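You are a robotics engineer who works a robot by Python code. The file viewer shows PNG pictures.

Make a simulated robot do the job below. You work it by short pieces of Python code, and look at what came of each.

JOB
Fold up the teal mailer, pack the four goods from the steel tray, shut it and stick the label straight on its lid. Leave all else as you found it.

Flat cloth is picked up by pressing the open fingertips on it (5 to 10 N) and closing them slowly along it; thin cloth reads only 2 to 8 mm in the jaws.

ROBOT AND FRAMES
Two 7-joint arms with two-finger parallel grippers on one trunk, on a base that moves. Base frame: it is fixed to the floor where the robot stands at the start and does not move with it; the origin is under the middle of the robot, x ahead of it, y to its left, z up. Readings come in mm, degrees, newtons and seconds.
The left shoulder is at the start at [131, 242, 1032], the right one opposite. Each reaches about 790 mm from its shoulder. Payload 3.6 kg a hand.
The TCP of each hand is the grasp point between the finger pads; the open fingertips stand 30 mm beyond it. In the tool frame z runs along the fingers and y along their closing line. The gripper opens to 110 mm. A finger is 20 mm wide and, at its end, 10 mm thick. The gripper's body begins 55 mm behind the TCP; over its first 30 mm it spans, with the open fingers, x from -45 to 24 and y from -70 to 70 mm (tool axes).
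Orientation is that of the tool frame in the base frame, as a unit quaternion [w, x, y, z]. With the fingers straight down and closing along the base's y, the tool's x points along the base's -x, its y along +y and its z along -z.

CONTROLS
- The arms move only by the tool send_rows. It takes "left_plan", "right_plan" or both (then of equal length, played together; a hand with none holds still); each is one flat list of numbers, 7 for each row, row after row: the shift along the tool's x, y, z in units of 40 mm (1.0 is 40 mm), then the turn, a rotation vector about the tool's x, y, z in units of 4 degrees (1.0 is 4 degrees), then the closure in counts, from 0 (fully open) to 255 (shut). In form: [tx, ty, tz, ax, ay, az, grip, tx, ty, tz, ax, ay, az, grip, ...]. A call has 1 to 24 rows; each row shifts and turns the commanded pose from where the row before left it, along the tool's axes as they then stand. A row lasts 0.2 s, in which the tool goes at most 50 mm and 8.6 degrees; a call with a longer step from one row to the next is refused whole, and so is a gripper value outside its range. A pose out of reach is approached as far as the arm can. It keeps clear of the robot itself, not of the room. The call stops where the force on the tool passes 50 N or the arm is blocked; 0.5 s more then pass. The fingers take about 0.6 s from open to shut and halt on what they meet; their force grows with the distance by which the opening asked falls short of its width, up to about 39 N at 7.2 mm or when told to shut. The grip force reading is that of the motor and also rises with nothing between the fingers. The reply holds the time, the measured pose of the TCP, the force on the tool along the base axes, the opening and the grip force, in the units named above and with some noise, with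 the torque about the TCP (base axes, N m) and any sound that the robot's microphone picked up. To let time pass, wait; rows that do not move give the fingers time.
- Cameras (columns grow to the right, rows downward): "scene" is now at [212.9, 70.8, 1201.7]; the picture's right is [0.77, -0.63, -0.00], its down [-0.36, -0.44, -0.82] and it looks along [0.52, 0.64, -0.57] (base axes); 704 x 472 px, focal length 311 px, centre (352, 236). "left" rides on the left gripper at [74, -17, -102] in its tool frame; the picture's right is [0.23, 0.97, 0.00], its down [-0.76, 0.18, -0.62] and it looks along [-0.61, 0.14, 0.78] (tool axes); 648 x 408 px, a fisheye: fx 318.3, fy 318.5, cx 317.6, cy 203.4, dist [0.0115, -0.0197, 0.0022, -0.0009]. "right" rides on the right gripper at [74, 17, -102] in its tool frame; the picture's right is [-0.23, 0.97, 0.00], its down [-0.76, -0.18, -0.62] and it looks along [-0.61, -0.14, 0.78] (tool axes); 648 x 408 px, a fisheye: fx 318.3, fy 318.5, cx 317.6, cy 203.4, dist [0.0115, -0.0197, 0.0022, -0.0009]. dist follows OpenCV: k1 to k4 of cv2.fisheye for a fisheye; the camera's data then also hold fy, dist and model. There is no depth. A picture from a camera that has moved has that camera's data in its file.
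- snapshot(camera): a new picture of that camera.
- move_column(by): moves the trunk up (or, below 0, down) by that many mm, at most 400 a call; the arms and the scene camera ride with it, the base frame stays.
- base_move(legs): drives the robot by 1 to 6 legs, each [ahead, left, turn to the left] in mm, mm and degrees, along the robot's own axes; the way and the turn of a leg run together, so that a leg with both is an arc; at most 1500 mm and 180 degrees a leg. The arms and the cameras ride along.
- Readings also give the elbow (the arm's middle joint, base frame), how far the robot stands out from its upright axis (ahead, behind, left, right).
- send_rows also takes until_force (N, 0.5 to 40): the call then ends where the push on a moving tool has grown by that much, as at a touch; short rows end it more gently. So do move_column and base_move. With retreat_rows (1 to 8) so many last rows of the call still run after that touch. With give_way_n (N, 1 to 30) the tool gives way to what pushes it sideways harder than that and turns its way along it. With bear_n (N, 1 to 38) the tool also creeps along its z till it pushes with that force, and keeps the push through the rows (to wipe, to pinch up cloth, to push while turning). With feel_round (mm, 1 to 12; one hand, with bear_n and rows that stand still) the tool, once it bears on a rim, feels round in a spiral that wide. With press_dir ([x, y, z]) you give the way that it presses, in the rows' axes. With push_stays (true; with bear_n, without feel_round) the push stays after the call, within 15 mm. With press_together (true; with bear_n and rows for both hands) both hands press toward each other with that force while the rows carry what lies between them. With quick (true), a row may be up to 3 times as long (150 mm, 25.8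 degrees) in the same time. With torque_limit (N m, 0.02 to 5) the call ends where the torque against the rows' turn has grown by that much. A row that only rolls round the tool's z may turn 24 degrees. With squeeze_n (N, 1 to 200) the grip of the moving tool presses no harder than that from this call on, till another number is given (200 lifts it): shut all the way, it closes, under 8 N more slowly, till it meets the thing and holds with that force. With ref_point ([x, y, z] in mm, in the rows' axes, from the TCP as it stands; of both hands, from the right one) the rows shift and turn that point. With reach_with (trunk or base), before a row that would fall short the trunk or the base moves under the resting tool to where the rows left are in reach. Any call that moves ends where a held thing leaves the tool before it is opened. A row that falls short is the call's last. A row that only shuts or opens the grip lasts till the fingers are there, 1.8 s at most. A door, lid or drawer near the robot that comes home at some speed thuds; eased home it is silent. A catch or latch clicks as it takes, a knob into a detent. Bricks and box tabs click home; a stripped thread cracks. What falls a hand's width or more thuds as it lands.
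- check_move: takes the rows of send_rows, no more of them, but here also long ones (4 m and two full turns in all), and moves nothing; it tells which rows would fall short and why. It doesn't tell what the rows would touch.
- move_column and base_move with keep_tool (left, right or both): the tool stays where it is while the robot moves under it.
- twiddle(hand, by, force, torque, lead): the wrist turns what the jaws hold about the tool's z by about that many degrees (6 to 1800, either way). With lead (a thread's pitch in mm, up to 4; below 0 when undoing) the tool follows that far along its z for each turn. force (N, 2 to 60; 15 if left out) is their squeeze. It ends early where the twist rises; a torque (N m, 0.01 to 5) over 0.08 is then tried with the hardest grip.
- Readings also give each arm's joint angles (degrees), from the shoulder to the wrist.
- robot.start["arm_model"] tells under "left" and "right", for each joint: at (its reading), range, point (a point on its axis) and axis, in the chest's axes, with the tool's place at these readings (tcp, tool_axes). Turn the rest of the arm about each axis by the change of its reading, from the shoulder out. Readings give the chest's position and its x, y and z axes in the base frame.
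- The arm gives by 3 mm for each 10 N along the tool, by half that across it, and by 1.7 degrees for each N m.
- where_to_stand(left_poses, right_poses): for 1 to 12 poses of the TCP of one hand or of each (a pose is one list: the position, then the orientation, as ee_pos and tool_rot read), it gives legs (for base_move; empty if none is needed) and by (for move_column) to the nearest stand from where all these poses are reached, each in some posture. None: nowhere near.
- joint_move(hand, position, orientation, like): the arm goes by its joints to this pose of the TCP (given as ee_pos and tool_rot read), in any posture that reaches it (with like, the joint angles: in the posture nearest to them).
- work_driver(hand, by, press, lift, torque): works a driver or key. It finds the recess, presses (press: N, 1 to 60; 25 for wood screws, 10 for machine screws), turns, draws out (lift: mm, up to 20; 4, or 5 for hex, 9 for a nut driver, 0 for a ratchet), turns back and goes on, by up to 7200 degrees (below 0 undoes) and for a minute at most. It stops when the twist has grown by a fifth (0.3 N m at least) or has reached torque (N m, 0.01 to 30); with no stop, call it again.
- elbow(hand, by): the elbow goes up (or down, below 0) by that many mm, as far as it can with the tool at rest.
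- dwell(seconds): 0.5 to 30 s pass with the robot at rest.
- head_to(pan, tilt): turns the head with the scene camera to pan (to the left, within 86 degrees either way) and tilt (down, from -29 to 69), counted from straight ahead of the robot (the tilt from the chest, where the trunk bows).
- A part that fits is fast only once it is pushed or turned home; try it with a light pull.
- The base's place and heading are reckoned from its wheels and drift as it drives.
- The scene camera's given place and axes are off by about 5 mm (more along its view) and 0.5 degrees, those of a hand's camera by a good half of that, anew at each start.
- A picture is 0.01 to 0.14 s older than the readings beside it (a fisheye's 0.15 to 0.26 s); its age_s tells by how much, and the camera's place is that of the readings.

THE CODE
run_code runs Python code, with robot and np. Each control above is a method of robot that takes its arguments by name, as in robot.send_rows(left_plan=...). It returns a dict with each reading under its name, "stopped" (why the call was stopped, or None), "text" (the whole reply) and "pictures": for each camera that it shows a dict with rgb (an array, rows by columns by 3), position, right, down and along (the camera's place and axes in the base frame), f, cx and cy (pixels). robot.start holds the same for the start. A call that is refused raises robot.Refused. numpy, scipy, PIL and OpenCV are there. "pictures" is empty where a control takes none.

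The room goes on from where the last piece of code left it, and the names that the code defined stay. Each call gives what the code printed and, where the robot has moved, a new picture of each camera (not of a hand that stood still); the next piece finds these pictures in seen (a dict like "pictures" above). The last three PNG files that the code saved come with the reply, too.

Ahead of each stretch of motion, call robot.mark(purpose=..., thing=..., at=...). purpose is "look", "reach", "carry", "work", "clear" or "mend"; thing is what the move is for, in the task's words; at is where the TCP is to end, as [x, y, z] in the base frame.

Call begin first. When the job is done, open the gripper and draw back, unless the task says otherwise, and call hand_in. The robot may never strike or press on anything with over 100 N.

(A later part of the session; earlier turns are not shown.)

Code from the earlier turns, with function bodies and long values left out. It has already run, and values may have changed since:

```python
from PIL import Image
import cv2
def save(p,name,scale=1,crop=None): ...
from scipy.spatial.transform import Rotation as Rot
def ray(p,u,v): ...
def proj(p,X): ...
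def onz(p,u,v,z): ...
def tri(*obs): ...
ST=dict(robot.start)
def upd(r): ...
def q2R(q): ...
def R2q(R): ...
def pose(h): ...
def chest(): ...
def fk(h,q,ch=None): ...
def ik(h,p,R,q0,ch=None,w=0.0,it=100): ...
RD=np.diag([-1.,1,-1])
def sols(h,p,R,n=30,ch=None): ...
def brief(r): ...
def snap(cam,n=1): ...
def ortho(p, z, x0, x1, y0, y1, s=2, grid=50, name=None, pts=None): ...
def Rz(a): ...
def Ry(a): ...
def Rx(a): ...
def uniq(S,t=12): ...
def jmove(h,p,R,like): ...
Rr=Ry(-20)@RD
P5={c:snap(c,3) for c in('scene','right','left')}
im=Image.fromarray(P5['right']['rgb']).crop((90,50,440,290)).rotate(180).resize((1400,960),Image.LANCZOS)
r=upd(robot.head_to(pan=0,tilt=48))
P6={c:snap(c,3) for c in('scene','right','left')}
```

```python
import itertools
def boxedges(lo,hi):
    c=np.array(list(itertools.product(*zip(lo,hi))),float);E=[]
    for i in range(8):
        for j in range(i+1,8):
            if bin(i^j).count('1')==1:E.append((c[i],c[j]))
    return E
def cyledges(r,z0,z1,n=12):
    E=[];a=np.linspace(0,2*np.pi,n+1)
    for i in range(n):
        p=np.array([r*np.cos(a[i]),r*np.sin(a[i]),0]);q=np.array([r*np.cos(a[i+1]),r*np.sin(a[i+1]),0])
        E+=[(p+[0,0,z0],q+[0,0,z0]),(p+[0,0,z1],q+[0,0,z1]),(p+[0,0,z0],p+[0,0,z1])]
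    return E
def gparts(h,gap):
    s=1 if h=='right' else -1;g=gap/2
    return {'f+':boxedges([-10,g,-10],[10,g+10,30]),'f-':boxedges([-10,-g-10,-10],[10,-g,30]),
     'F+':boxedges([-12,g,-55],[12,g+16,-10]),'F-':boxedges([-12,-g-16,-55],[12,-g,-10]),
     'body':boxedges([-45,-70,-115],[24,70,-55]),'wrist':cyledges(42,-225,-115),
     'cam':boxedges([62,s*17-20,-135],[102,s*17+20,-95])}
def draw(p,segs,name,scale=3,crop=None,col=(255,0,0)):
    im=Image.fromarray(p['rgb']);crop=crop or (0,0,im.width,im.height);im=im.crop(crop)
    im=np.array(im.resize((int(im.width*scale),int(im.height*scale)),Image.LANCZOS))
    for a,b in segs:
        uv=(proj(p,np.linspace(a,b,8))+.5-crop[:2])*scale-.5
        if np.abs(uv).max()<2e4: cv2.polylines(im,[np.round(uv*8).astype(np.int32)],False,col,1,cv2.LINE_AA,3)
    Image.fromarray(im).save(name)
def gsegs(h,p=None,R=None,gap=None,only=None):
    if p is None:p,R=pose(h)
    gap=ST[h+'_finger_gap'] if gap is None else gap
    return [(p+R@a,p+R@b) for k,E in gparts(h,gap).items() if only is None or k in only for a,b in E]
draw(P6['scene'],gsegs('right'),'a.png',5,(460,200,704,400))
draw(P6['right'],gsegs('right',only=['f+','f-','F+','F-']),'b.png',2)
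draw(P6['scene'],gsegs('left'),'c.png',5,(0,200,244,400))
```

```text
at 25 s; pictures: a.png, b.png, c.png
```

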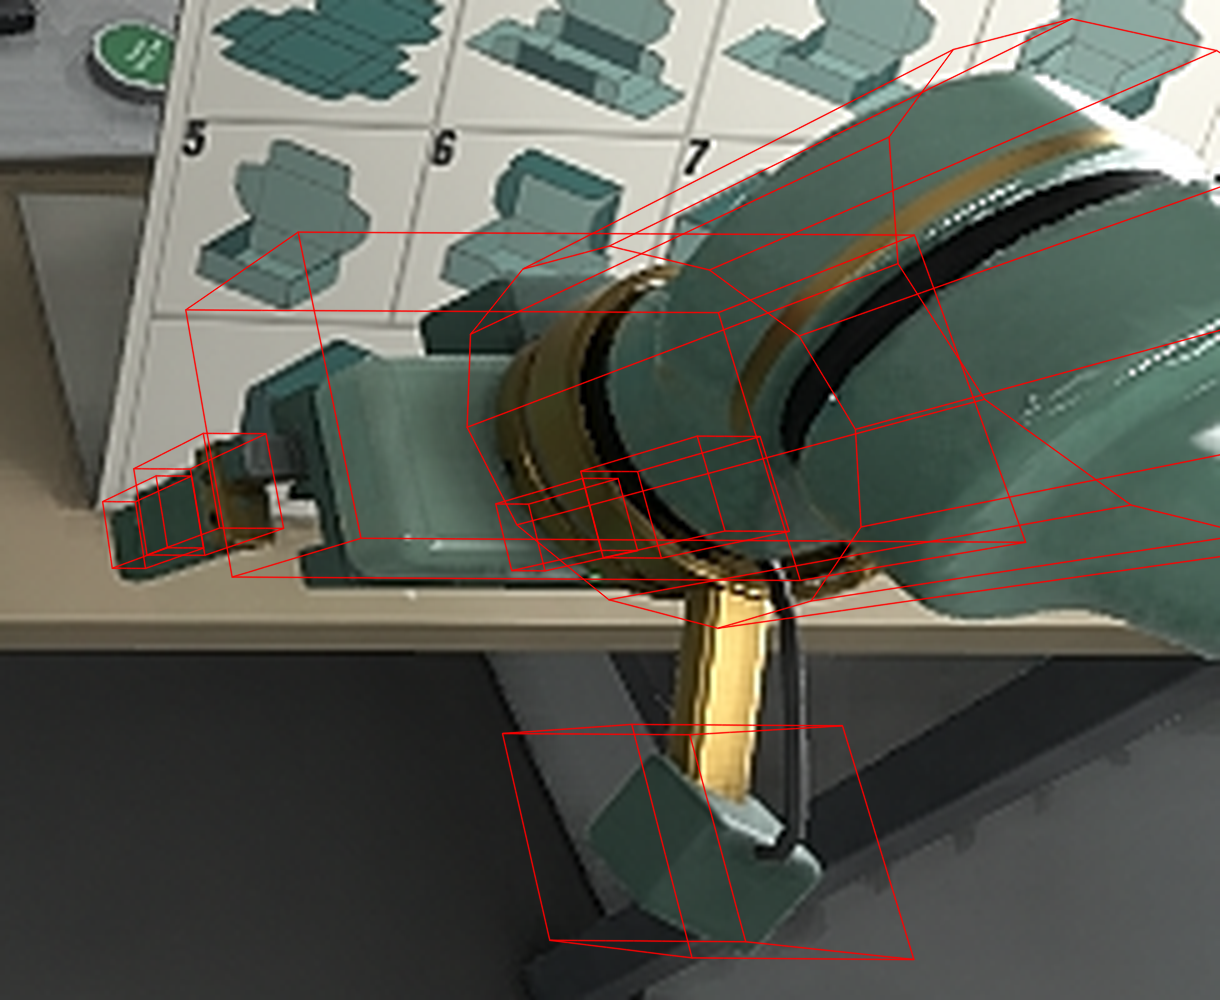

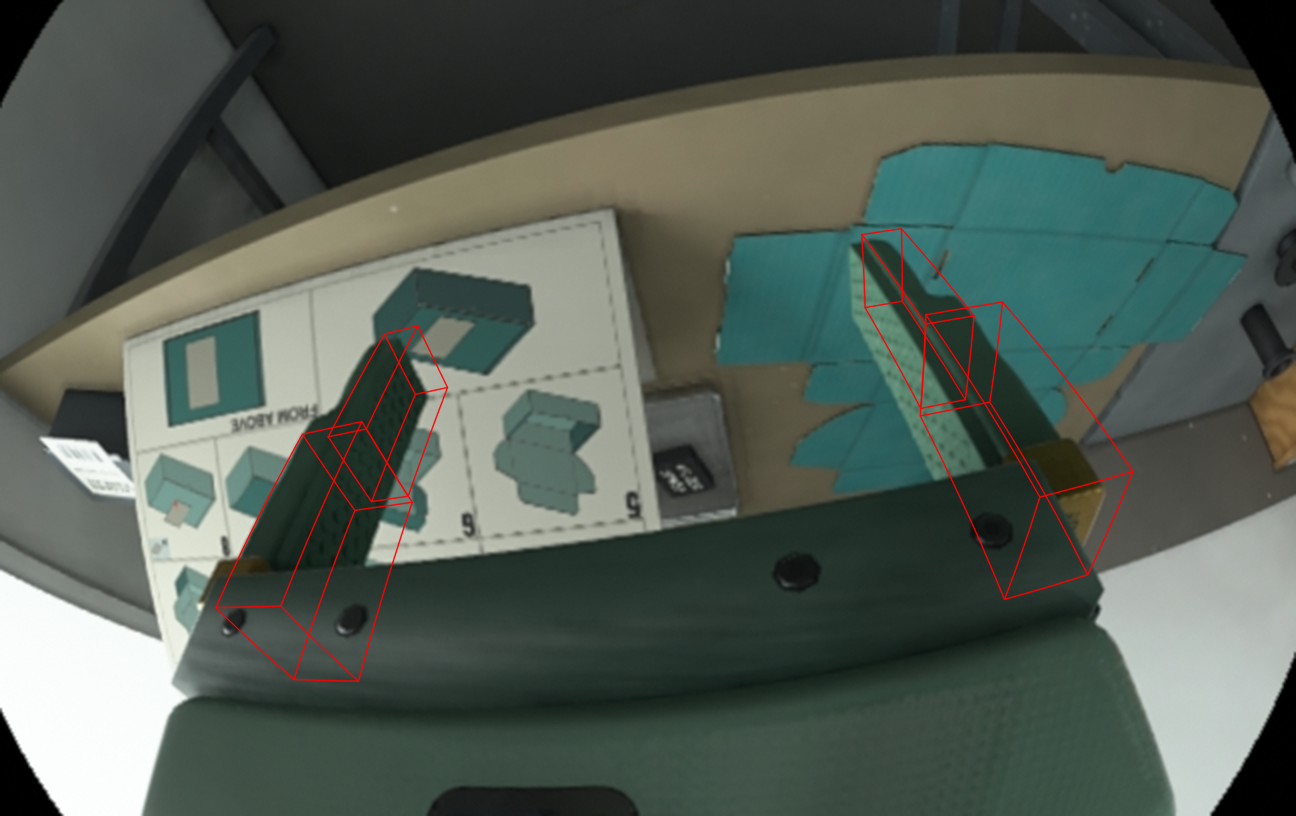

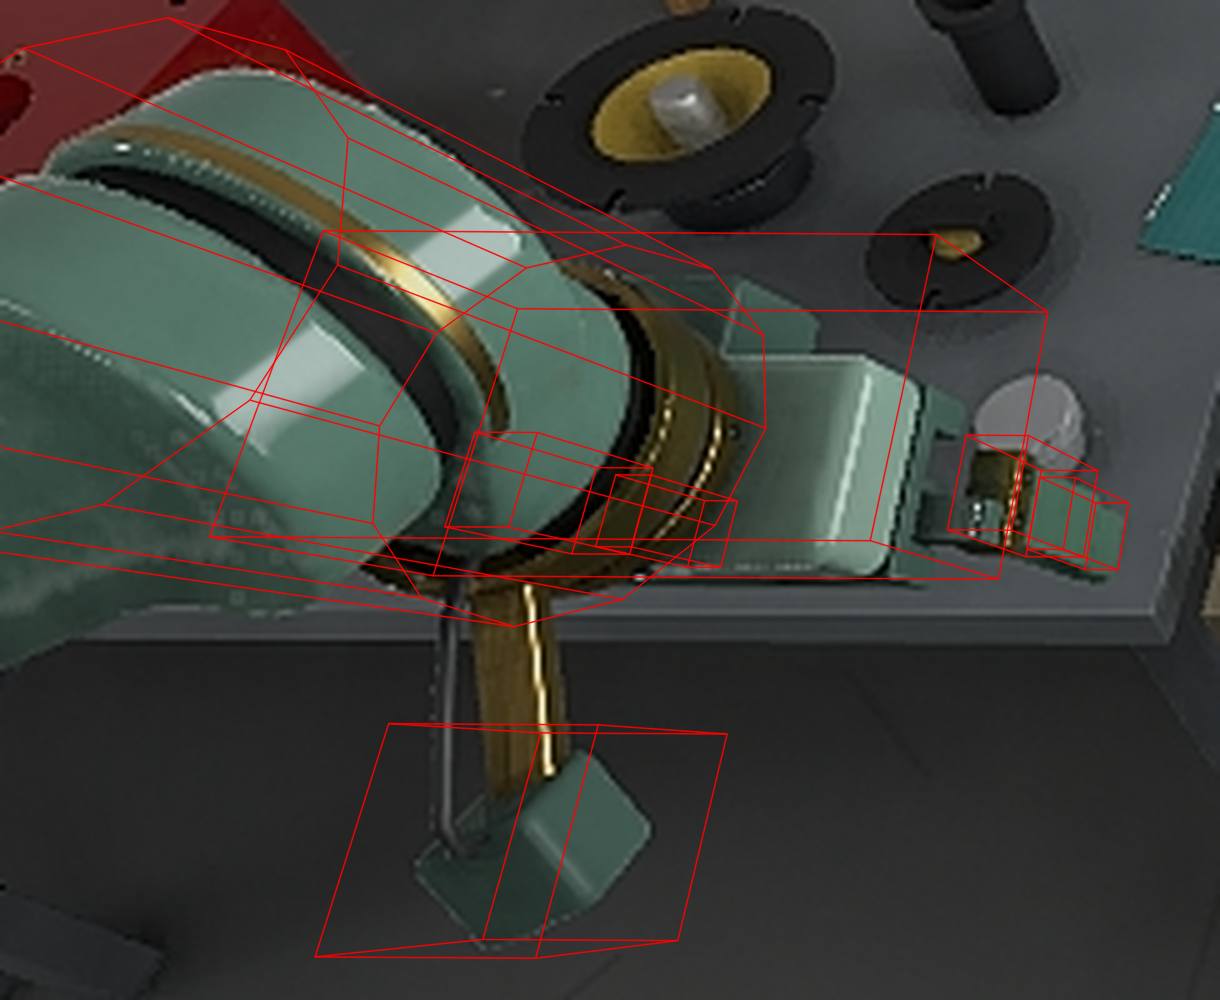

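```python
from scipy.spatial.transform import Slerp
def gparts(h,gap):
    s=1 if h=='right' else -1;g=gap/2
    return {'f+':boxedges([-10,g,0],[10,g+10,30]),'f-':boxedges([-10,-g-10,0],[10,-g,30]),
     'F+':boxedges([-11,g,-55],[11,g+15,0]),'F-':boxedges([-11,-g-15,-55],[11,-g,0]),
     'body':boxedges([-24,-54,-115],[24,54,-55]),'bump':boxedges([-45,-22,-115],[-24,22,-60]),'wrist':cyledges(40,-225,-115),
     'cam':boxedges([64,s*17-16,-132],[100,s*17+16,-93]),'brk':boxedges([35,s*10-8,-135],[75,s*10+8,-112])}
CMD={h:pose(h) for h in('left','right')}
GR={'left':0,'right':0}
def g2c(gap): return float(np.clip(255*(1-gap/110.),0,255))
def sync(h=None):
    for k in([h] if h else('left','right')): CMD[k]=pose(k)
def nrows(p0,R0,p1,R1,v,w):
    return max(1,int(np.ceil(max(np.linalg.norm(p1-p0)/v,np.degrees(Rot.from_matrix(R0.T@R1).magnitude())/w)-1e-6)))
def dense(h,wps,v=40,w=8):
    """wps: (p,R[,grip[,n]]) -> list of (p,R,grip), one a row"""
    p0,R0=CMD[h];g0=GR[h];out=[]
    for wp in wps:
        p1=np.array(wp[0],float);R1=R0 if wp[1] is None else wp[1];g1=g0 if len(wp)<3 or wp[2] is None else wp[2]
        n=nrows(p0,R0,p1,R1,v,w)
        if len(wp)>3:n=max(wp[3],nrows(p0,R0,p1,R1,49,8.4))
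        rv=Rot.from_matrix(R0.T@R1).as_rotvec()
        for i in range(1,n+1):
            t=i/n;out.append((p0+(p1-p0)*t,R0@Rot.from_rotvec(rv*t).as_matrix(),g0+(g1-g0)*t))
        p0,R0,g0=p1,R1,g1
    return out
def torows(p0,R0,D):
    rows=[]
    for p,R,g in D:
        rows+=list(R0.T@(p-p0)/40)+list(np.degrees(Rot.from_matrix(R0.T@R).as_rotvec())/4)+[int(round(g))]
        p0,R0=p,R
    return [float(a) for a in rows]
def status(r=None):
    if r is not None:
        ex=[l for l in r['text'].split('\n') if not any(l.startswith(k) for k in('clock','left_','right_','trunk tr','robot x','stands','chest','head'))]
        print('t=%.1f'%ST['clock'],'stopped:',r.get('stopped'),'|',' ; '.join(ex))
    for h in('left','right'):
        p,R=pose(h);print(' ',h,'W',toW(p),'F',np.array(ST[h+'_force']),'gap',ST[h+'_finger_gap'],'gf',ST[h+'_finger_force'],'err',toWd(p-CMD[h][0]),'%.1f'%np.degrees(Rot.from_matrix(R.T@CMD[h][1]).magnitude()),'q',np.round(ST[h+'_joint angles']).astype(int))
def run(L=None,Rr=None,quiet=False,**kw):
    D={h:d for h,d in(('left',L),('right',Rr)) if d}
    n=max(len(d) for d in D.values())
    for h in D: D[h]=D[h]+[D[h][-1]]*(n-len(D[h]))
    for i in range(0,n,24):
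        a={h+'_plan':torows(*CMD[h],D[h][i:i+24]) for h in D}
        r=upd(robot.send_rows(**a,**kw))
        for h in D:
            p,R,g=D[h][min(i+24,n)-1];CMD[h]=(p,R);GR[h]=g
        short='out of reach' in r['text'] or 'fell short' in r['text']
        if r.get('stopped') or short or 'bear_n' in kw or 'give_way_n' in kw:
            for h in D: CMD[h]=(pose(h)[0],CMD[h][1] if not(short or 'give_way_n' in kw) else pose(h)[1])
        if r.get('stopped') or short: break
    if not quiet: status(r)
    return r
def chk(L=None,Rr=None):
    D={h:d for h,d in(('left',L),('right',Rr)) if d}
    n=max(len(d) for d in D.values())
    for h in D: D[h]=D[h]+[D[h][-1]]*(n-len(D[h]))
    idx=np.unique(np.round(np.linspace(0,n-1,min(n,24))).astype(int))
    r=robot.check_move(**{h+'_plan':torows(*CMD[h],[D[h][i] for i in idx]) for h in D});print('check:',r['text'])
# work frame: a from the bench's front edge, b to the left, z as is
WA=-3.3;WO=np.array([440.8,560,0]);RW=Rz(WA)
def W(a,b=None,z=None):
    v=np.array(a,float) if b is None else np.array([a,b,z],float);return WO+RW@v
def toW(p): return RW.T@(np.array(p)-WO)
def toWd(d): return RW.T@np.array(d)
def ori(fwd=0,left=0,roll=0,yaw=0):
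    """tool down, rolled (ccw from above), leaned so the tip points forward / left, then yawed"""
    return RW@Rz(yaw)@Ry(-fwd)@Rx(left)@Rz(roll)@RD
def tipat(P,R,off=(0,0,30)): return np.array(P)-R@np.array(off,float)
sync();status()
print(robot.where_to_stand(left_poses=[list(W(350,125,851))+R2q(ori(roll=-72)),list(W(40,125,1060))+R2q(ori(roll=-90))],
   right_poses=[list(W(185,20,850))+R2q(ori(fwd=35,yaw=-11)),list(W(15,-10,850))+R2q(ori(fwd=35))])['text'])
```

```text
left W [ -85.   235.5 1049.6] F [-0.3 -0.3 -0.2] gap 109.9 gf 0.0 err [0. 0. 0.] 0.0 q [  36   61  -42  142   92 -119  104]
  right W [ -83.5 -284.7 1049.8] F [-0.9 -0.4  0.2] gap 110.0 gf 0.1 err [0. 0. 0.] 0.0 q [  35   62  -41  143   91 -118  104]
legs: [[75.0, 225.0, 0.0], [0.0, 0.0, -30.0]]
by: -400.0
at 25 s; pictures: scene
```

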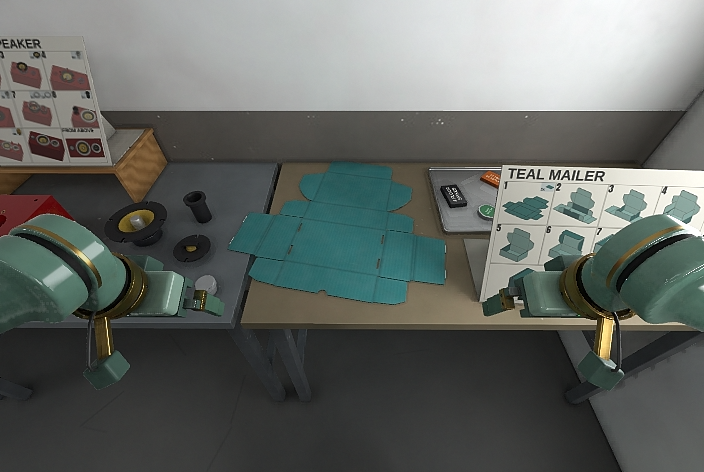

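```python
def chest_at(a,b,z,hd=0):
    zs=[1038.7,1116.2,1294.9];x=np.polyval(np.polyfit(zs,[114.2,80.3,25.6],2),z);pt=np.polyval(np.polyfit(zs,[18.17,12.67,3.93],2),z)
    Rb=RW@Rz(hd);return W(a,b,0)+Rb@np.array([x,0,z]),Rb@Ry(pt)
print(toW([5,556.4,0]))
def tryposes(h,poses,ch=None,q0=None):
    q=q0 if q0 is not None else ST[h+'_joint angles']
    for p,R in poses:
        q,e=ik(h,p,R,q,ch);pts=fk(h,q,ch)[2]
        print('  ',h,toW(p),'err %.1f'%e,np.round(q).astype(int),'elbow',toW(pts[3]),'d %.0f'%np.linalg.norm(pts[5]-pts[1]))
for a,z in((-275,1195),(-290,1120),(-330,1060)):
    ch=chest_at(a,0,z);print(a,z,toW(ch[0]))
    tryposes('left',[(W(350,125,851),ori(roll=-72)),(W(290,125,990),ori(roll=-80)),(W(140,125,1060),ori(roll=-90)),(W(40,125,1040),ori(roll=-90))],ch)
    tryposes('right',[(W(185,20,850),ori(fwd=35,yaw=-11)),(W(15,-10,850),ori(fwd=35))],ch)
```

```text
[-434.9  -28.7    0. ]
-275 1195 [-222.9   -0.  1195. ]
   left [350. 125. 851.] err 0.0 [  70    2  -47   38   77 -109  -11] elbow [  81.7  231.4 1063.5] d 586
   left [290. 125. 990.] err 0.0 [  72   14  -48   76  118 -152   28] elbow [  82.  298. 1077.] d 507
   left [ 140.  125. 1060.] err 0.1 [  85   32  -63  116  148 -147   51] elbow [  70.5  384.4 1141.9] d 367
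   left [  40.  125. 1040.] err 0.0 [  84   35  -67  137  146 -139   64] elbow [  61.9  398.3 1137.2] d 273
   right [185.  20. 850.] err 0.0 [  50    4  -75   97   51 -126  129] elbow [  12.3 -238.3  965.3] d 441
   right [ 15. -10. 850.] err 0.0 [  31   13  -84  128   50 -150  141] elbow [ -80.2 -281.9  907.1] d 317
-290 1120 [-211.2   -0.  1120. ]
   left [350. 125. 851.] err 0.0 [  74    5  -39   55   87 -133    6] elbow [ 93.5 248.2 987.7] d 560
   left [290. 125. 990.] err 0.1 [  89   18  -55   79  138 -158   41] elbow [ 107.2  315.1 1060.6] d 500
   left [ 140.  125. 1060.] err 0.0 [ 104   32  -65  114  162 -148   54] elbow [  85.9  384.6 1133.9] d 377
   left [  40.  125. 1040.] err 0.0 [ 104   34  -64  135  162 -137   66] elbow [  80.1  395.3 1134.5] d 284
   right [185.  20. 850.] err 0.0 [  62    4  -73  106   75 -148  146] elbow [  50.9 -234.   918.4] d 406
   right [ 15. -10. 850.] err 72.3 [ 118  -14 -122  137   90 -105  170] elbow [  98.  -141.7 1178.4] d 275
-330 1060 [-225.7    0.  1060. ]
   left [350. 125. 851.] err 0.2 [  84   -1  -29   50   86 -146   10] elbow [ 90.5 223.5 958.4] d 569
   left [290. 125. 990.] err 0.2 [ 103   16  -58   70  148 -162   42] elbow [ 100.1  302.9 1053.3] d 526
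   left [ 140.  125. 1060.] err 1.2 [ 130   33  -83  104  162 -130   33] elbow [  45.4  386.6 1170. ] d 415
   left [  40.  125. 1040.] err 1.6 [ 138   38  -85  126  162 -115   39] elbow [  17.   411.2 1193. ] d 325
   right [185.  20. 850.] err 0.0 [  78    3  -72  107   95 -157  157] elbow [  70.9 -232.6  910.5] d 405
   right [ 15. -10. 850.] err 32.4 [ 152  -17 -119  140   91  -73  170] elbow [   7.3 -125.5 1251.2] d 263
at 25 s; pictures: none, as the robot has not moved
```

```python
R0r=ori(fwd=35,yaw=-11)
DR=dense('right',[(W(25,-5,1000),R0r,0)]);DL=dense('left',[(W(40,200,1075),ori(fwd=5,roll=-72),0)])
n=max(len(DR),len(DL))
DR=dense('right',[(W(25,-5,1000),R0r,0,n)]);DL=dense('left',[(W(40,200,1075),ori(fwd=5,roll=-72),0,n)])
chk(DL,DR)
robot.mark(purpose="reach",thing="teal mailer",at=list(W(185,20,905)))
r=run(DL,DR)
if not r['stopped']:
    r=upd(robot.base_move(legs=[[155,19,0]]));sync();status(r)
    r=upd(robot.move_column(by=-95));sync();status(r)
    print(ST['robot x, y, heading'],toW(ST['chest position']))
```

```text
check: every row is in reach
t=27.8 stopped: None | left joints allow a turn about the tool's z of: [210.0, -150.0] ; right joints allow a turn about the tool's z of: [70.0, -320.0]
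  left W [  42.8  199.1 1076.2] F [-0.3  0.6  0.2] gap 109.9 gf 0.0 err [ 2.8 -0.9  1.2] 0.2 q [  60   38  -48  104  119 -142   33]
  right W [  24.8   -6.8 1000.2] F [-0.8  0.2  0.1] gap 110.0 gf 0.1 err [-0.2 -1.8  0.2] 0.1 q [  52    4  -71   99   61 -132  130]
t=30.6 stopped: None | 
  left W [ 197.7  218.6 1075.9] F [ 0.5  0.  -1.2] gap 109.9 gf 0.1 err [0. 0. 0.] 0.0 q [  60   38  -48  104  118 -142   33]
  right W [180.4  14.3 998.8] F [ 0.4 -0.1  0. ] gap 110.0 gf 0.1 err [0. 0. 0.] 0.0 q [  52    4  -71   99   61 -132  130]
t=32.3 stopped: None | 
  left W [196.5 218.8 981.2] F [-0.1  0.1 -0.7] gap 109.9 gf 0.2 err [0. 0. 0.] 0.0 q [  83   48  -76  110  115 -114   25]
  right W [179.7  14.8 905.3] F [-0.6 -0.8  0.2] gap 110.0 gf 0.1 err [0. 0. 0.] 0.0 q [  52    4  -70  103   62 -140  134]
[163.4, 567.3, -3.1] [-229.4   -4.4 1199.4]
at 32 s; pictures: scene, right, left
```

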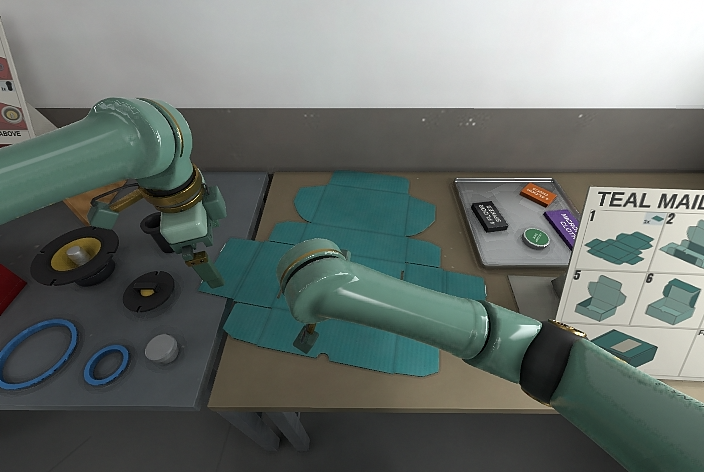

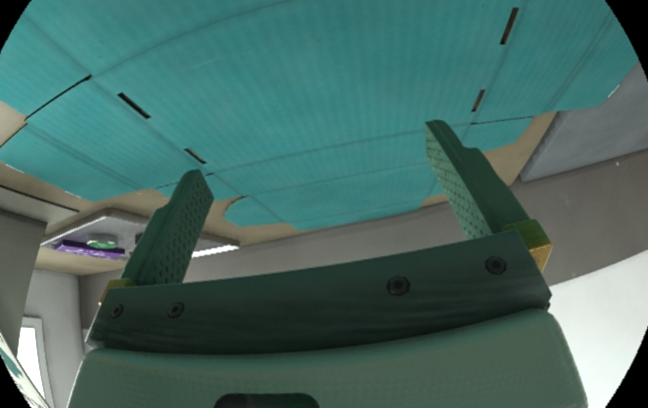

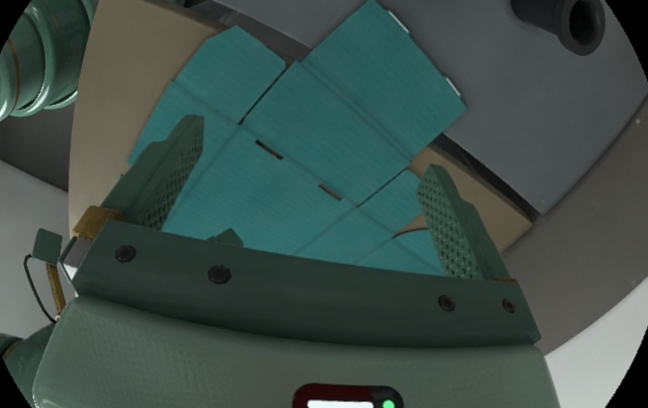

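```python
P7={c:snap(c,3) for c in('scene','right','left')}
def orthoW(p,z,a0,a1,b0,b1,s=2,grid=50,name=None,segs=None,gain=1):
    As=a1-(np.arange(int((a1-a0)*s))+.5)/s; Bs=b1-(np.arange(int((b1-b0)*s))+.5)/s
    A,B=np.meshgrid(As,Bs,indexing='ij')
    X=np.stack([A.ravel(),B.ravel(),np.full(A.size,z)],1)@RW.T+WO
    uv=proj(p,X).astype(np.float32)
    im=cv2.remap(p['rgb'],uv[:,0].reshape(A.shape),uv[:,1].reshape(A.shape),cv2.INTER_CUBIC)
    im=np.clip(im.astype(float)*gain,0,255).astype(np.uint8).copy()
    if grid:
        for x in np.arange(np.ceil(a0/grid)*grid,a1,grid):
            v=int((a1-x)*s);cv2.line(im,(0,v),(12,v),(255,255,0),1);cv2.putText(im,'%d'%x,(14,v+4),0,.4,(255,255,0),1)
        for y in np.arange(np.ceil(b0/grid)*grid,b1,grid):
            u=int((b1-y)*s);cv2.line(im,(u,0),(u,12),(255,255,0),1);cv2.putText(im,'%d'%y,(u-12,24),0,.4,(255,255,0),1)
            for x in np.arange(np.ceil(a0/grid)*grid,a1,grid): cv2.circle(im,(u,int((a1-x)*s)),1,(255,255,0),-1)
    if segs is not None:
        for a,b in segs:
            a=toW(a);b=toW(b)
            cv2.line(im,(int(((b1-a[1])*s-.5)*8),int(((a1-a[0])*s-.5)*8)),(int(((b1-b[1])*s-.5)*8),int(((a1-b[0])*s-.5)*8)),(255,0,0),1,cv2.LINE_AA,3)
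    if name: Image.fromarray(im).save(name)
    return im
orthoW(P7['left'],821,50,450,50,350,s=3,name='a.png',gain=1.4);
orthoW(P7['right'],821,50,400,-300,200,s=2.6,name='b.png',gain=1.4);
orthoW(P7['scene'],821,-20,630,-600,350,s=1.5,name='c.png',gain=1.2);
```

```text
at 32 s; pictures: a.png, b.png, c.png
```

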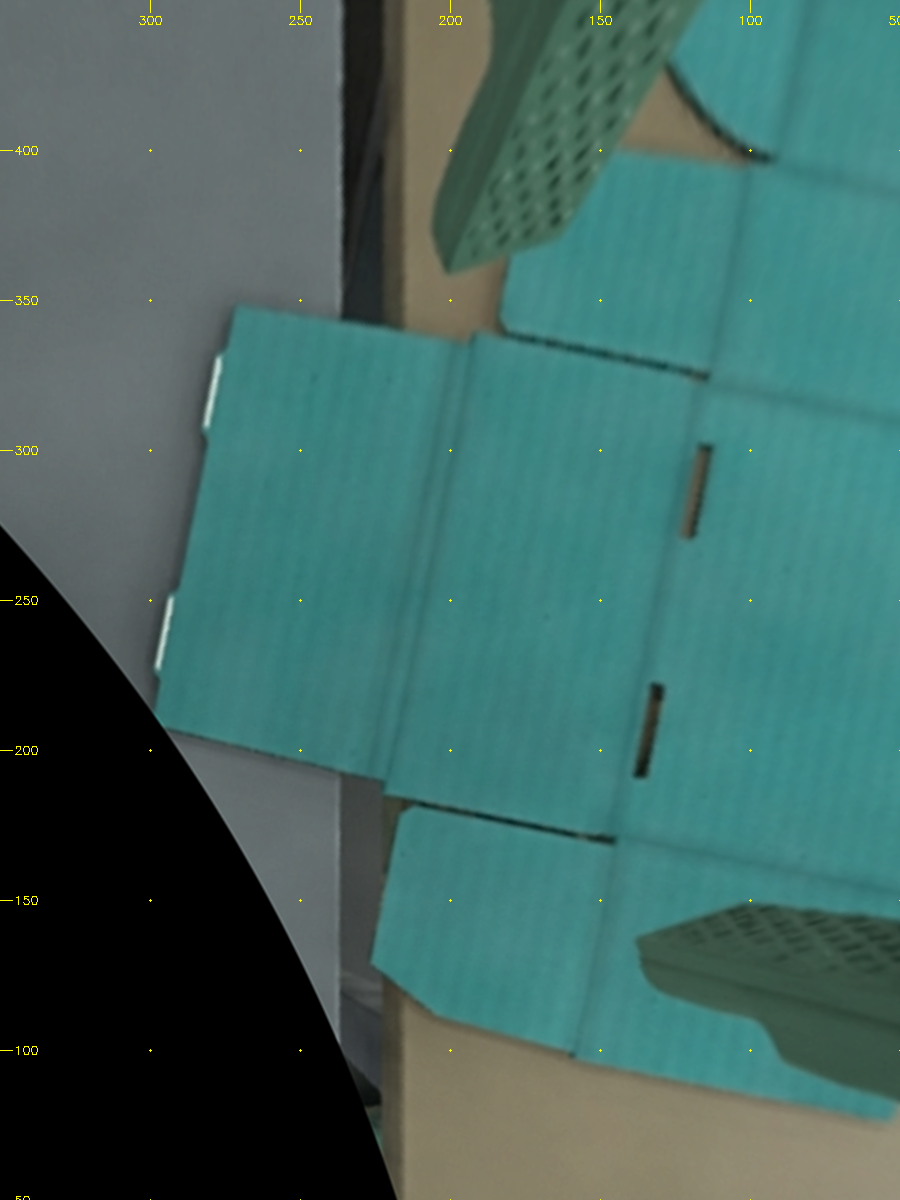

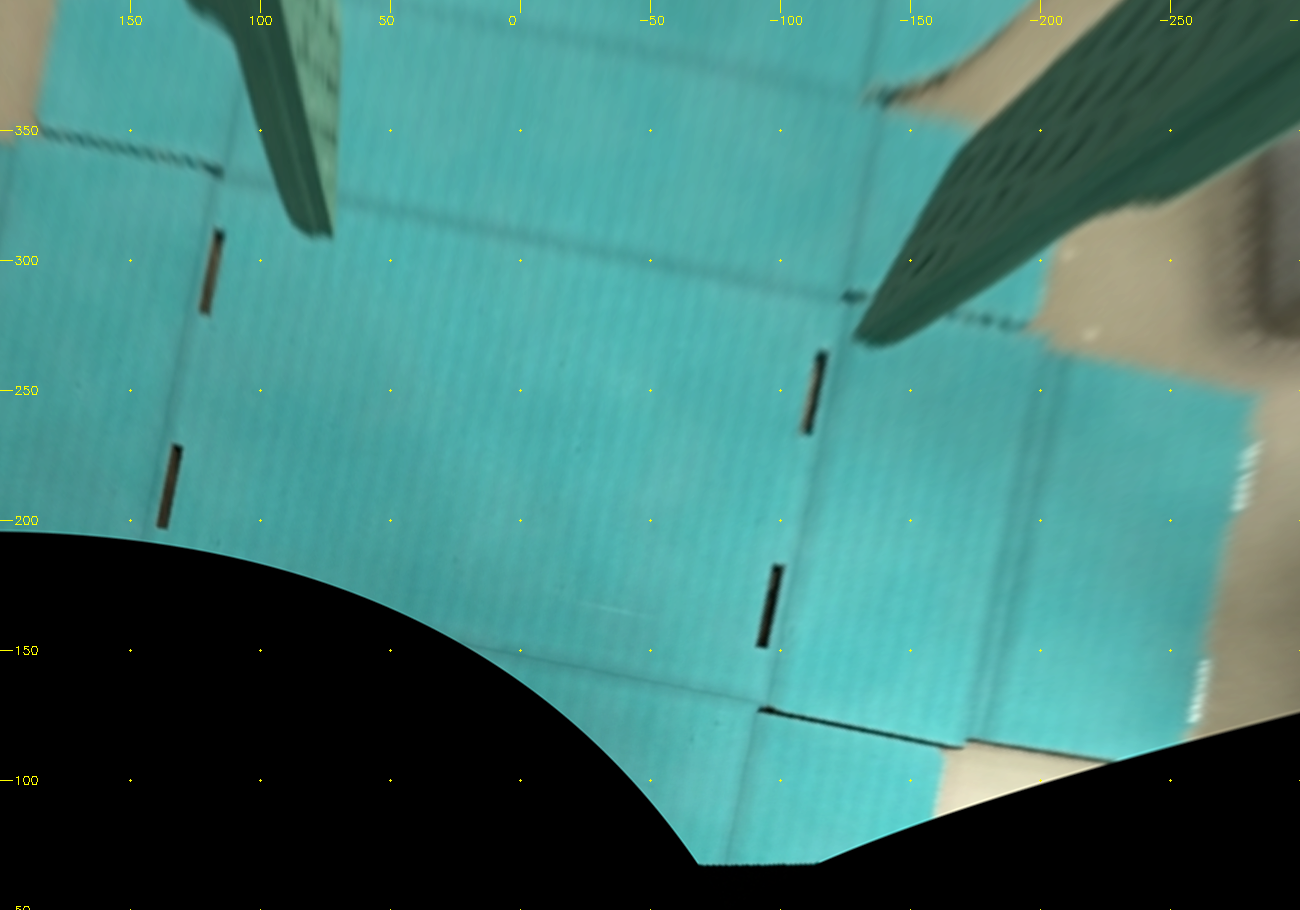

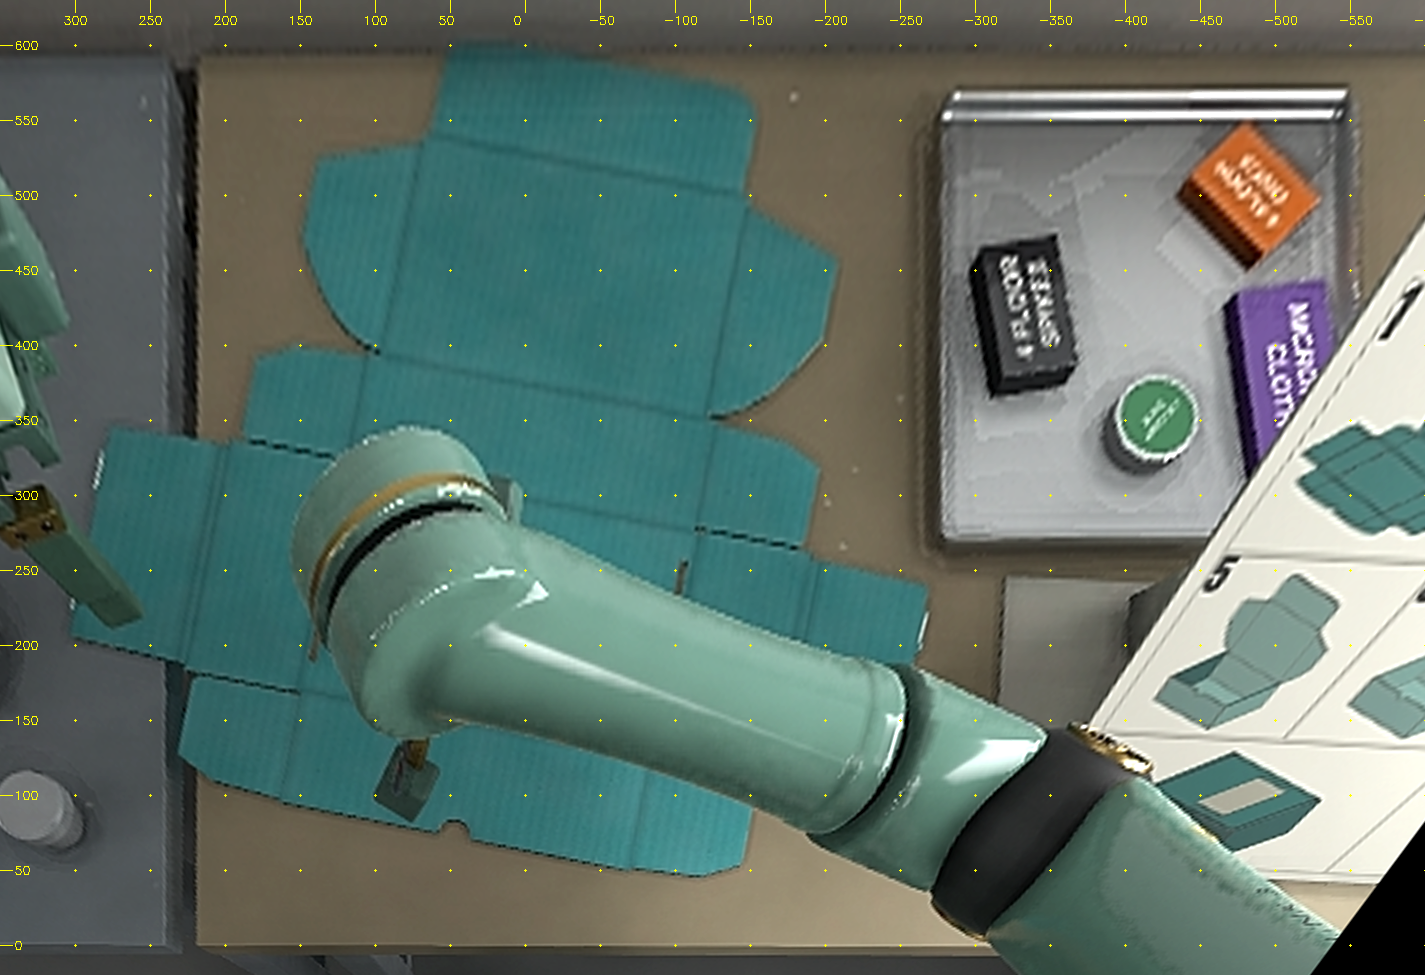

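```python
robot.mark(purpose="reach",thing="teal mailer",at=list(W(181,21,851)))
R=ori(fwd=35,yaw=-11)
r=run(None,dense('right',[(W(181,21,864),R)],v=25),quiet=True)
r=run(None,dense('right',[(W(181,21,840),R)],v=3),until_force=6)
p,R_=pose('right');print('tip z',(p+R_@[9,60,30])[2],(p+R_@[9,-60,30])[2],ST['right_wrist_torque'])
```

```text
t=34.7 stopped: stopped in row 6 (right hand): the force on the tool changed by as much as was asked; the commanded pose now lies on the row's line, as far along as the tool got | right joints allow a turn about the tool's z of: [70.0, -330.0] ; stopped in row 6 (right hand): the force on the tool changed by as much as was asked; the commanded pose now lies on the row's line, as far along as the tool got
  left W [196.9 219.4 980.2] F [0.2 0.9 0.4] gap 109.9 gf 0.1 err [ 0.4  0.6 -1. ] 0.2 q [  83   48  -76  110  115 -114   25]
  right W [181.4  21.  853.6] F [-0.3 -0.2  2.5] gap 110.0 gf 0.2 err [0. 0. 0.] 0.3 q [  52    4  -77   96   53 -125  130]
tip z 823.7964423743236 823.9999524023323 [-0.09, 0.0, -0.06]
at 35 s; pictures: scene, right
```

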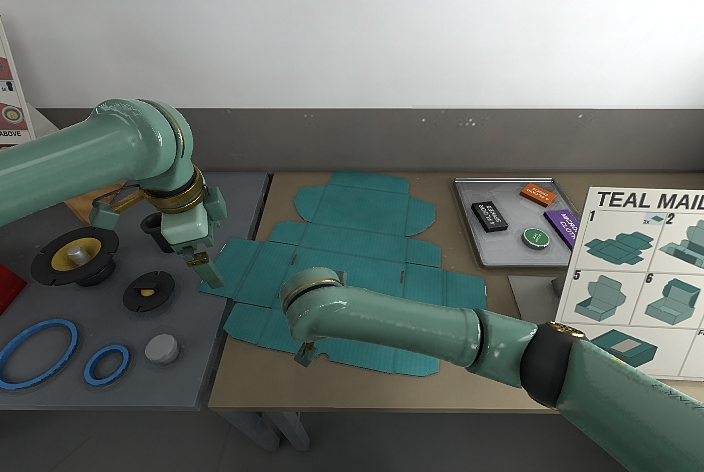

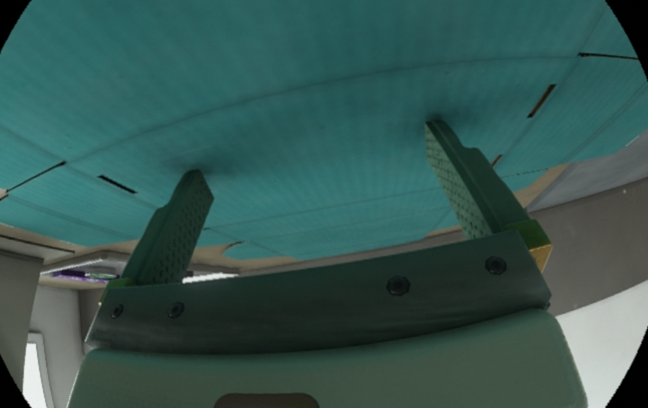

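```python
ZC=824.0
def blankpose_path(c0,h0,c1,h1,n,p0,R0):
    out=[]
    for i in range(1,n+1):
        t=i/n;c=W(*(np.array(c0)+(np.array(c1)-c0)*t),0);Rd=Rz((h1-h0)*t)
        out.append((c+Rd@(p0-W(*c0,0)),Rd@R0,0))
    return out
robot.mark(purpose="carry",thing="teal mailer",at=list(W(10,-10,853)))
p0,R0=CMD['right']
D=[(p0,R0,0)]*3+blankpose_path([225.5,11],-10.4,[140,-12],0,8,p0,R0)
pd=[float(a) for a in R0.T@[0,0,-1]]
r=run(None,D,bear_n=9,press_dir=pd,push_stays=True)
ps=snap('scene');orthoW(ps,ZC,-120,630,-400,350,s=1.5,name='a.png',gain=1.2);
```

```text
t=37.4 stopped: None | right joints allow a turn about the tool's z of: [90.0, -350.0]
  left W [197.1 219.6 980.2] F [ 0.1 -0.1 -1.4] gap 109.9 gf 0.1 err [ 0.6  0.8 -1. ] 0.1 q [  83   48  -76  110  115 -114   25]
  right W [ 95.4 -11.1 853.3] F [3.4 1.8 8.2] gap 109.9 gf 0.1 err [0. 0. 0.] 0.8 q [  43   14  -81  118   50 -132  131]
at 37 s; pictures: scene, right, a.png
```

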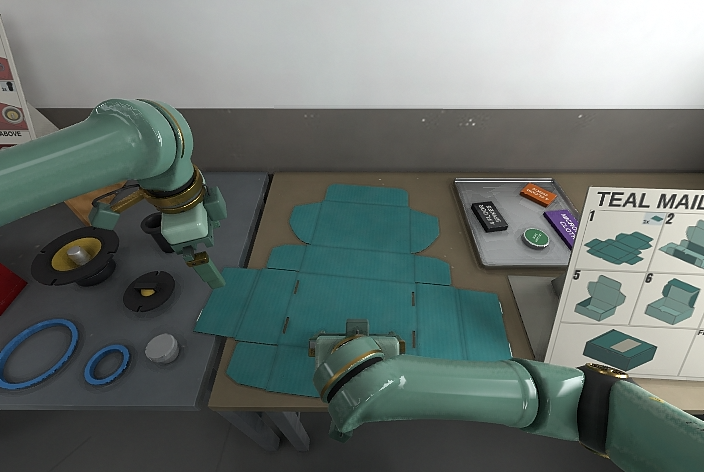

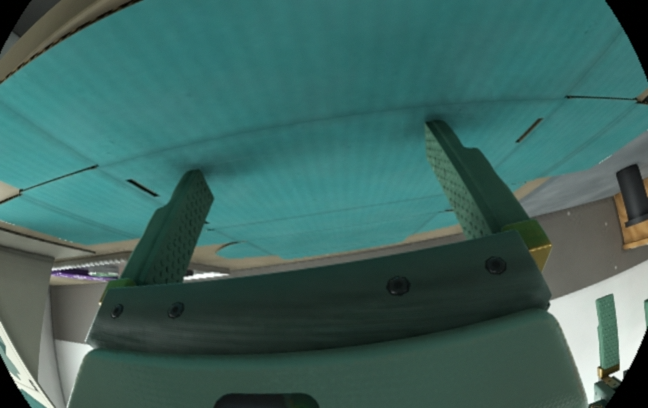

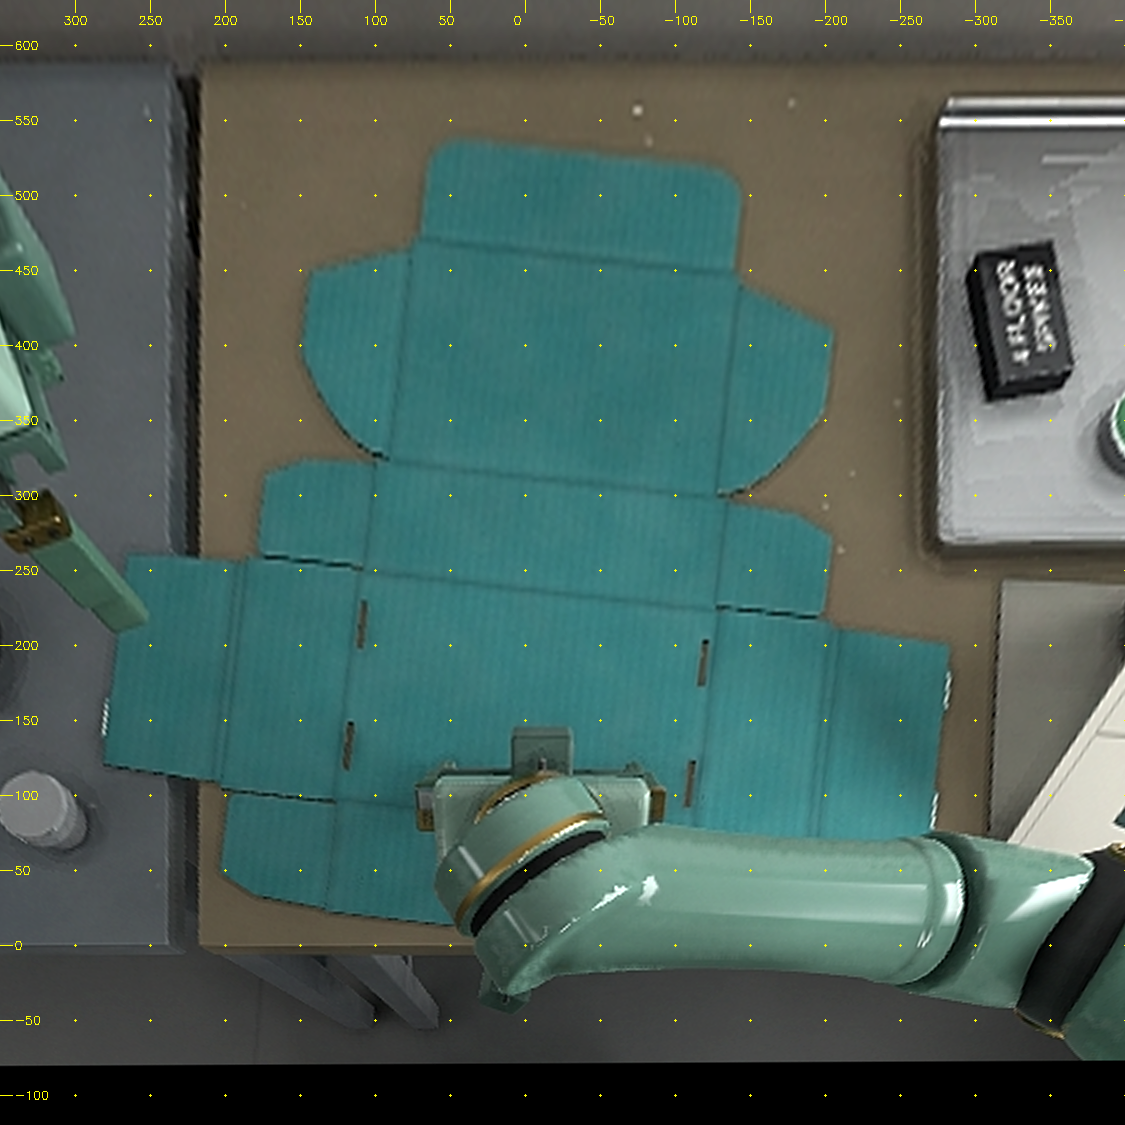

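```python
robot.mark(purpose="mend",thing="teal mailer",at=list(W(152,-1,853)))
R=ori(fwd=35,yaw=-6)
r=run(None,dense('right',[(W(100,-10,859),CMD['right'][1],0,1),(W(148,-1,859),R,0,2),(W(153,-1,852.5),R,0,2)]),quiet=True)
robot.mark(purpose="carry",thing="teal mailer",at=list(W(48,-12,853)))
p0,R0=CMD['right']
D=[(p0,R0,0)]*5
D1=blankpose_path([160,-2],-6,[110,-12],0,7,p0,R0)
D2=blankpose_path([110,-12],0,[55,-12],0,7,D1[-1][0],D1[-1][1])
r=run(None,D+D1+D2,bear_n=15,press_dir=[float(a) for a in R0.T@[0,0,-1]],push_stays=True)
ps=snap('scene');orthoW(ps,ZC,-120,630,-400,350,s=1.5,name='a.png',gain=1.2);
```

```text
t=43.4 stopped: stopped in row 18 (right hand): the arm was blocked (hand on something outside); the commanded pose is now the measured one | right hand out of reach, approached as far as the arm can: row 18 (row 18: the arm would meet the robot's body; short by 5.0 mm and 0.0 degrees) ; right joints allow a turn about the tool's z of: [60.0, -50.0] ; stops so far: 1 ; stopped in row 18 (right hand): the arm was blocked (hand on something outside); the commanded pose is now the measured one
  left W [198.2 219.4 980.2] F [ 0.7 -0.8  0.3] gap 109.9 gf 0.1 err [ 1.7  0.6 -1. ] 0.1 q [  83   48  -76  110  115 -114   25]
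  right W [ 67.2 -10.9 853.7] F [-0.1 -0.1  1.9] gap 110.0 gf 0.1 err [0. 0. 0.] 0.0 q [  23   10  -68  122   33 -132  112]
at 43 s; pictures: scene, right, a.png
```

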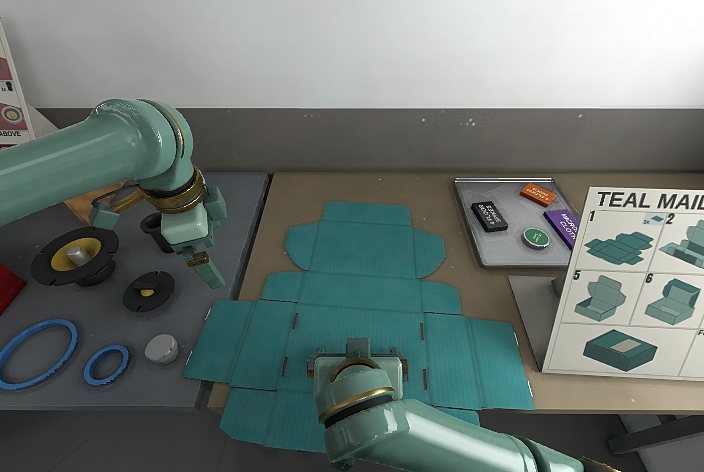

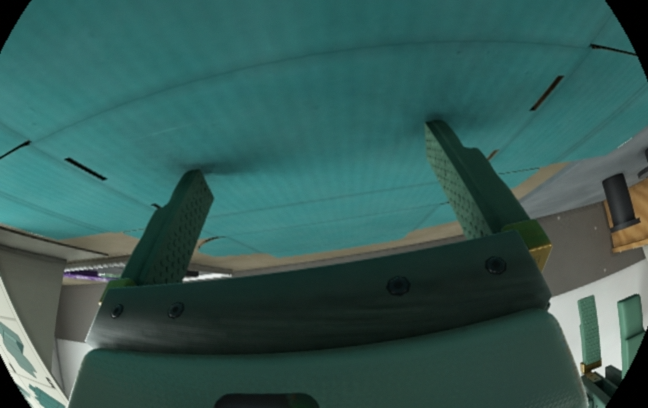

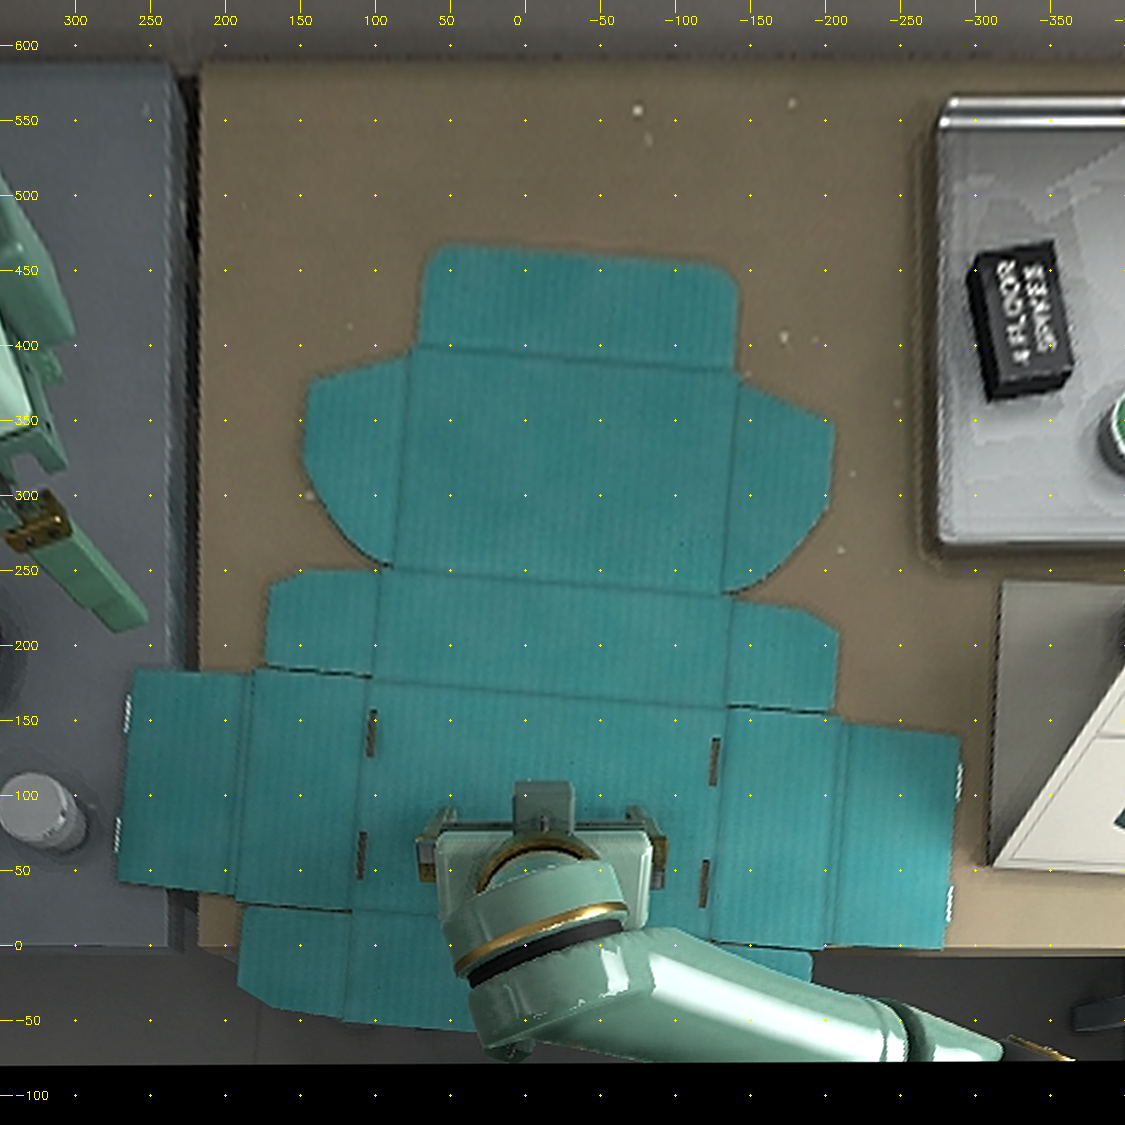

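```python
robot.mark(purpose="reach",thing="teal mailer lid",at=list(W(241,88,980)))
r=upd(robot.base_move(legs=[[0,0,-15]],keep_tool="right"));sync();status(r)
print(ST['robot x, y, heading'],ST['stands out'],toW(ST['right_elbow']),toW(ST['left_elbow']))
P8={c:snap(c,2) for c in('scene','right','left')}
orthoW(P8['scene'],ZC,-120,500,-400,350,s=1.5,name='a.png',gain=1.2);
orthoW(P8['left'],ZC,100,500,-100,300,s=3,name='b.png',gain=1.3);
```

```text
t=46.0 stopped: None | stops so far: 1
  left W [239.3  83.2 980.4] F [-0.4 -0.2 -0.8] gap 109.9 gf 0.0 err [0. 0. 0.] 0.0 q [  83   48  -76  110  115 -114   25]
  right W [ 66.6 -15.  854.3] F [-0.1 -0.1  2.1] gap 110.0 gf 0.1 err [0. 0. 0.] 0.0 q [  31    1  -77  112   34 -124  105]
[162.8, 573.8, -18.5] [546.0, 302.0, 525.0, 301.0] [-143.8 -267.4  913.2] [ 125.   356.1 1148.3]
at 46 s; pictures: scene, right, left, a.png, b.png
```

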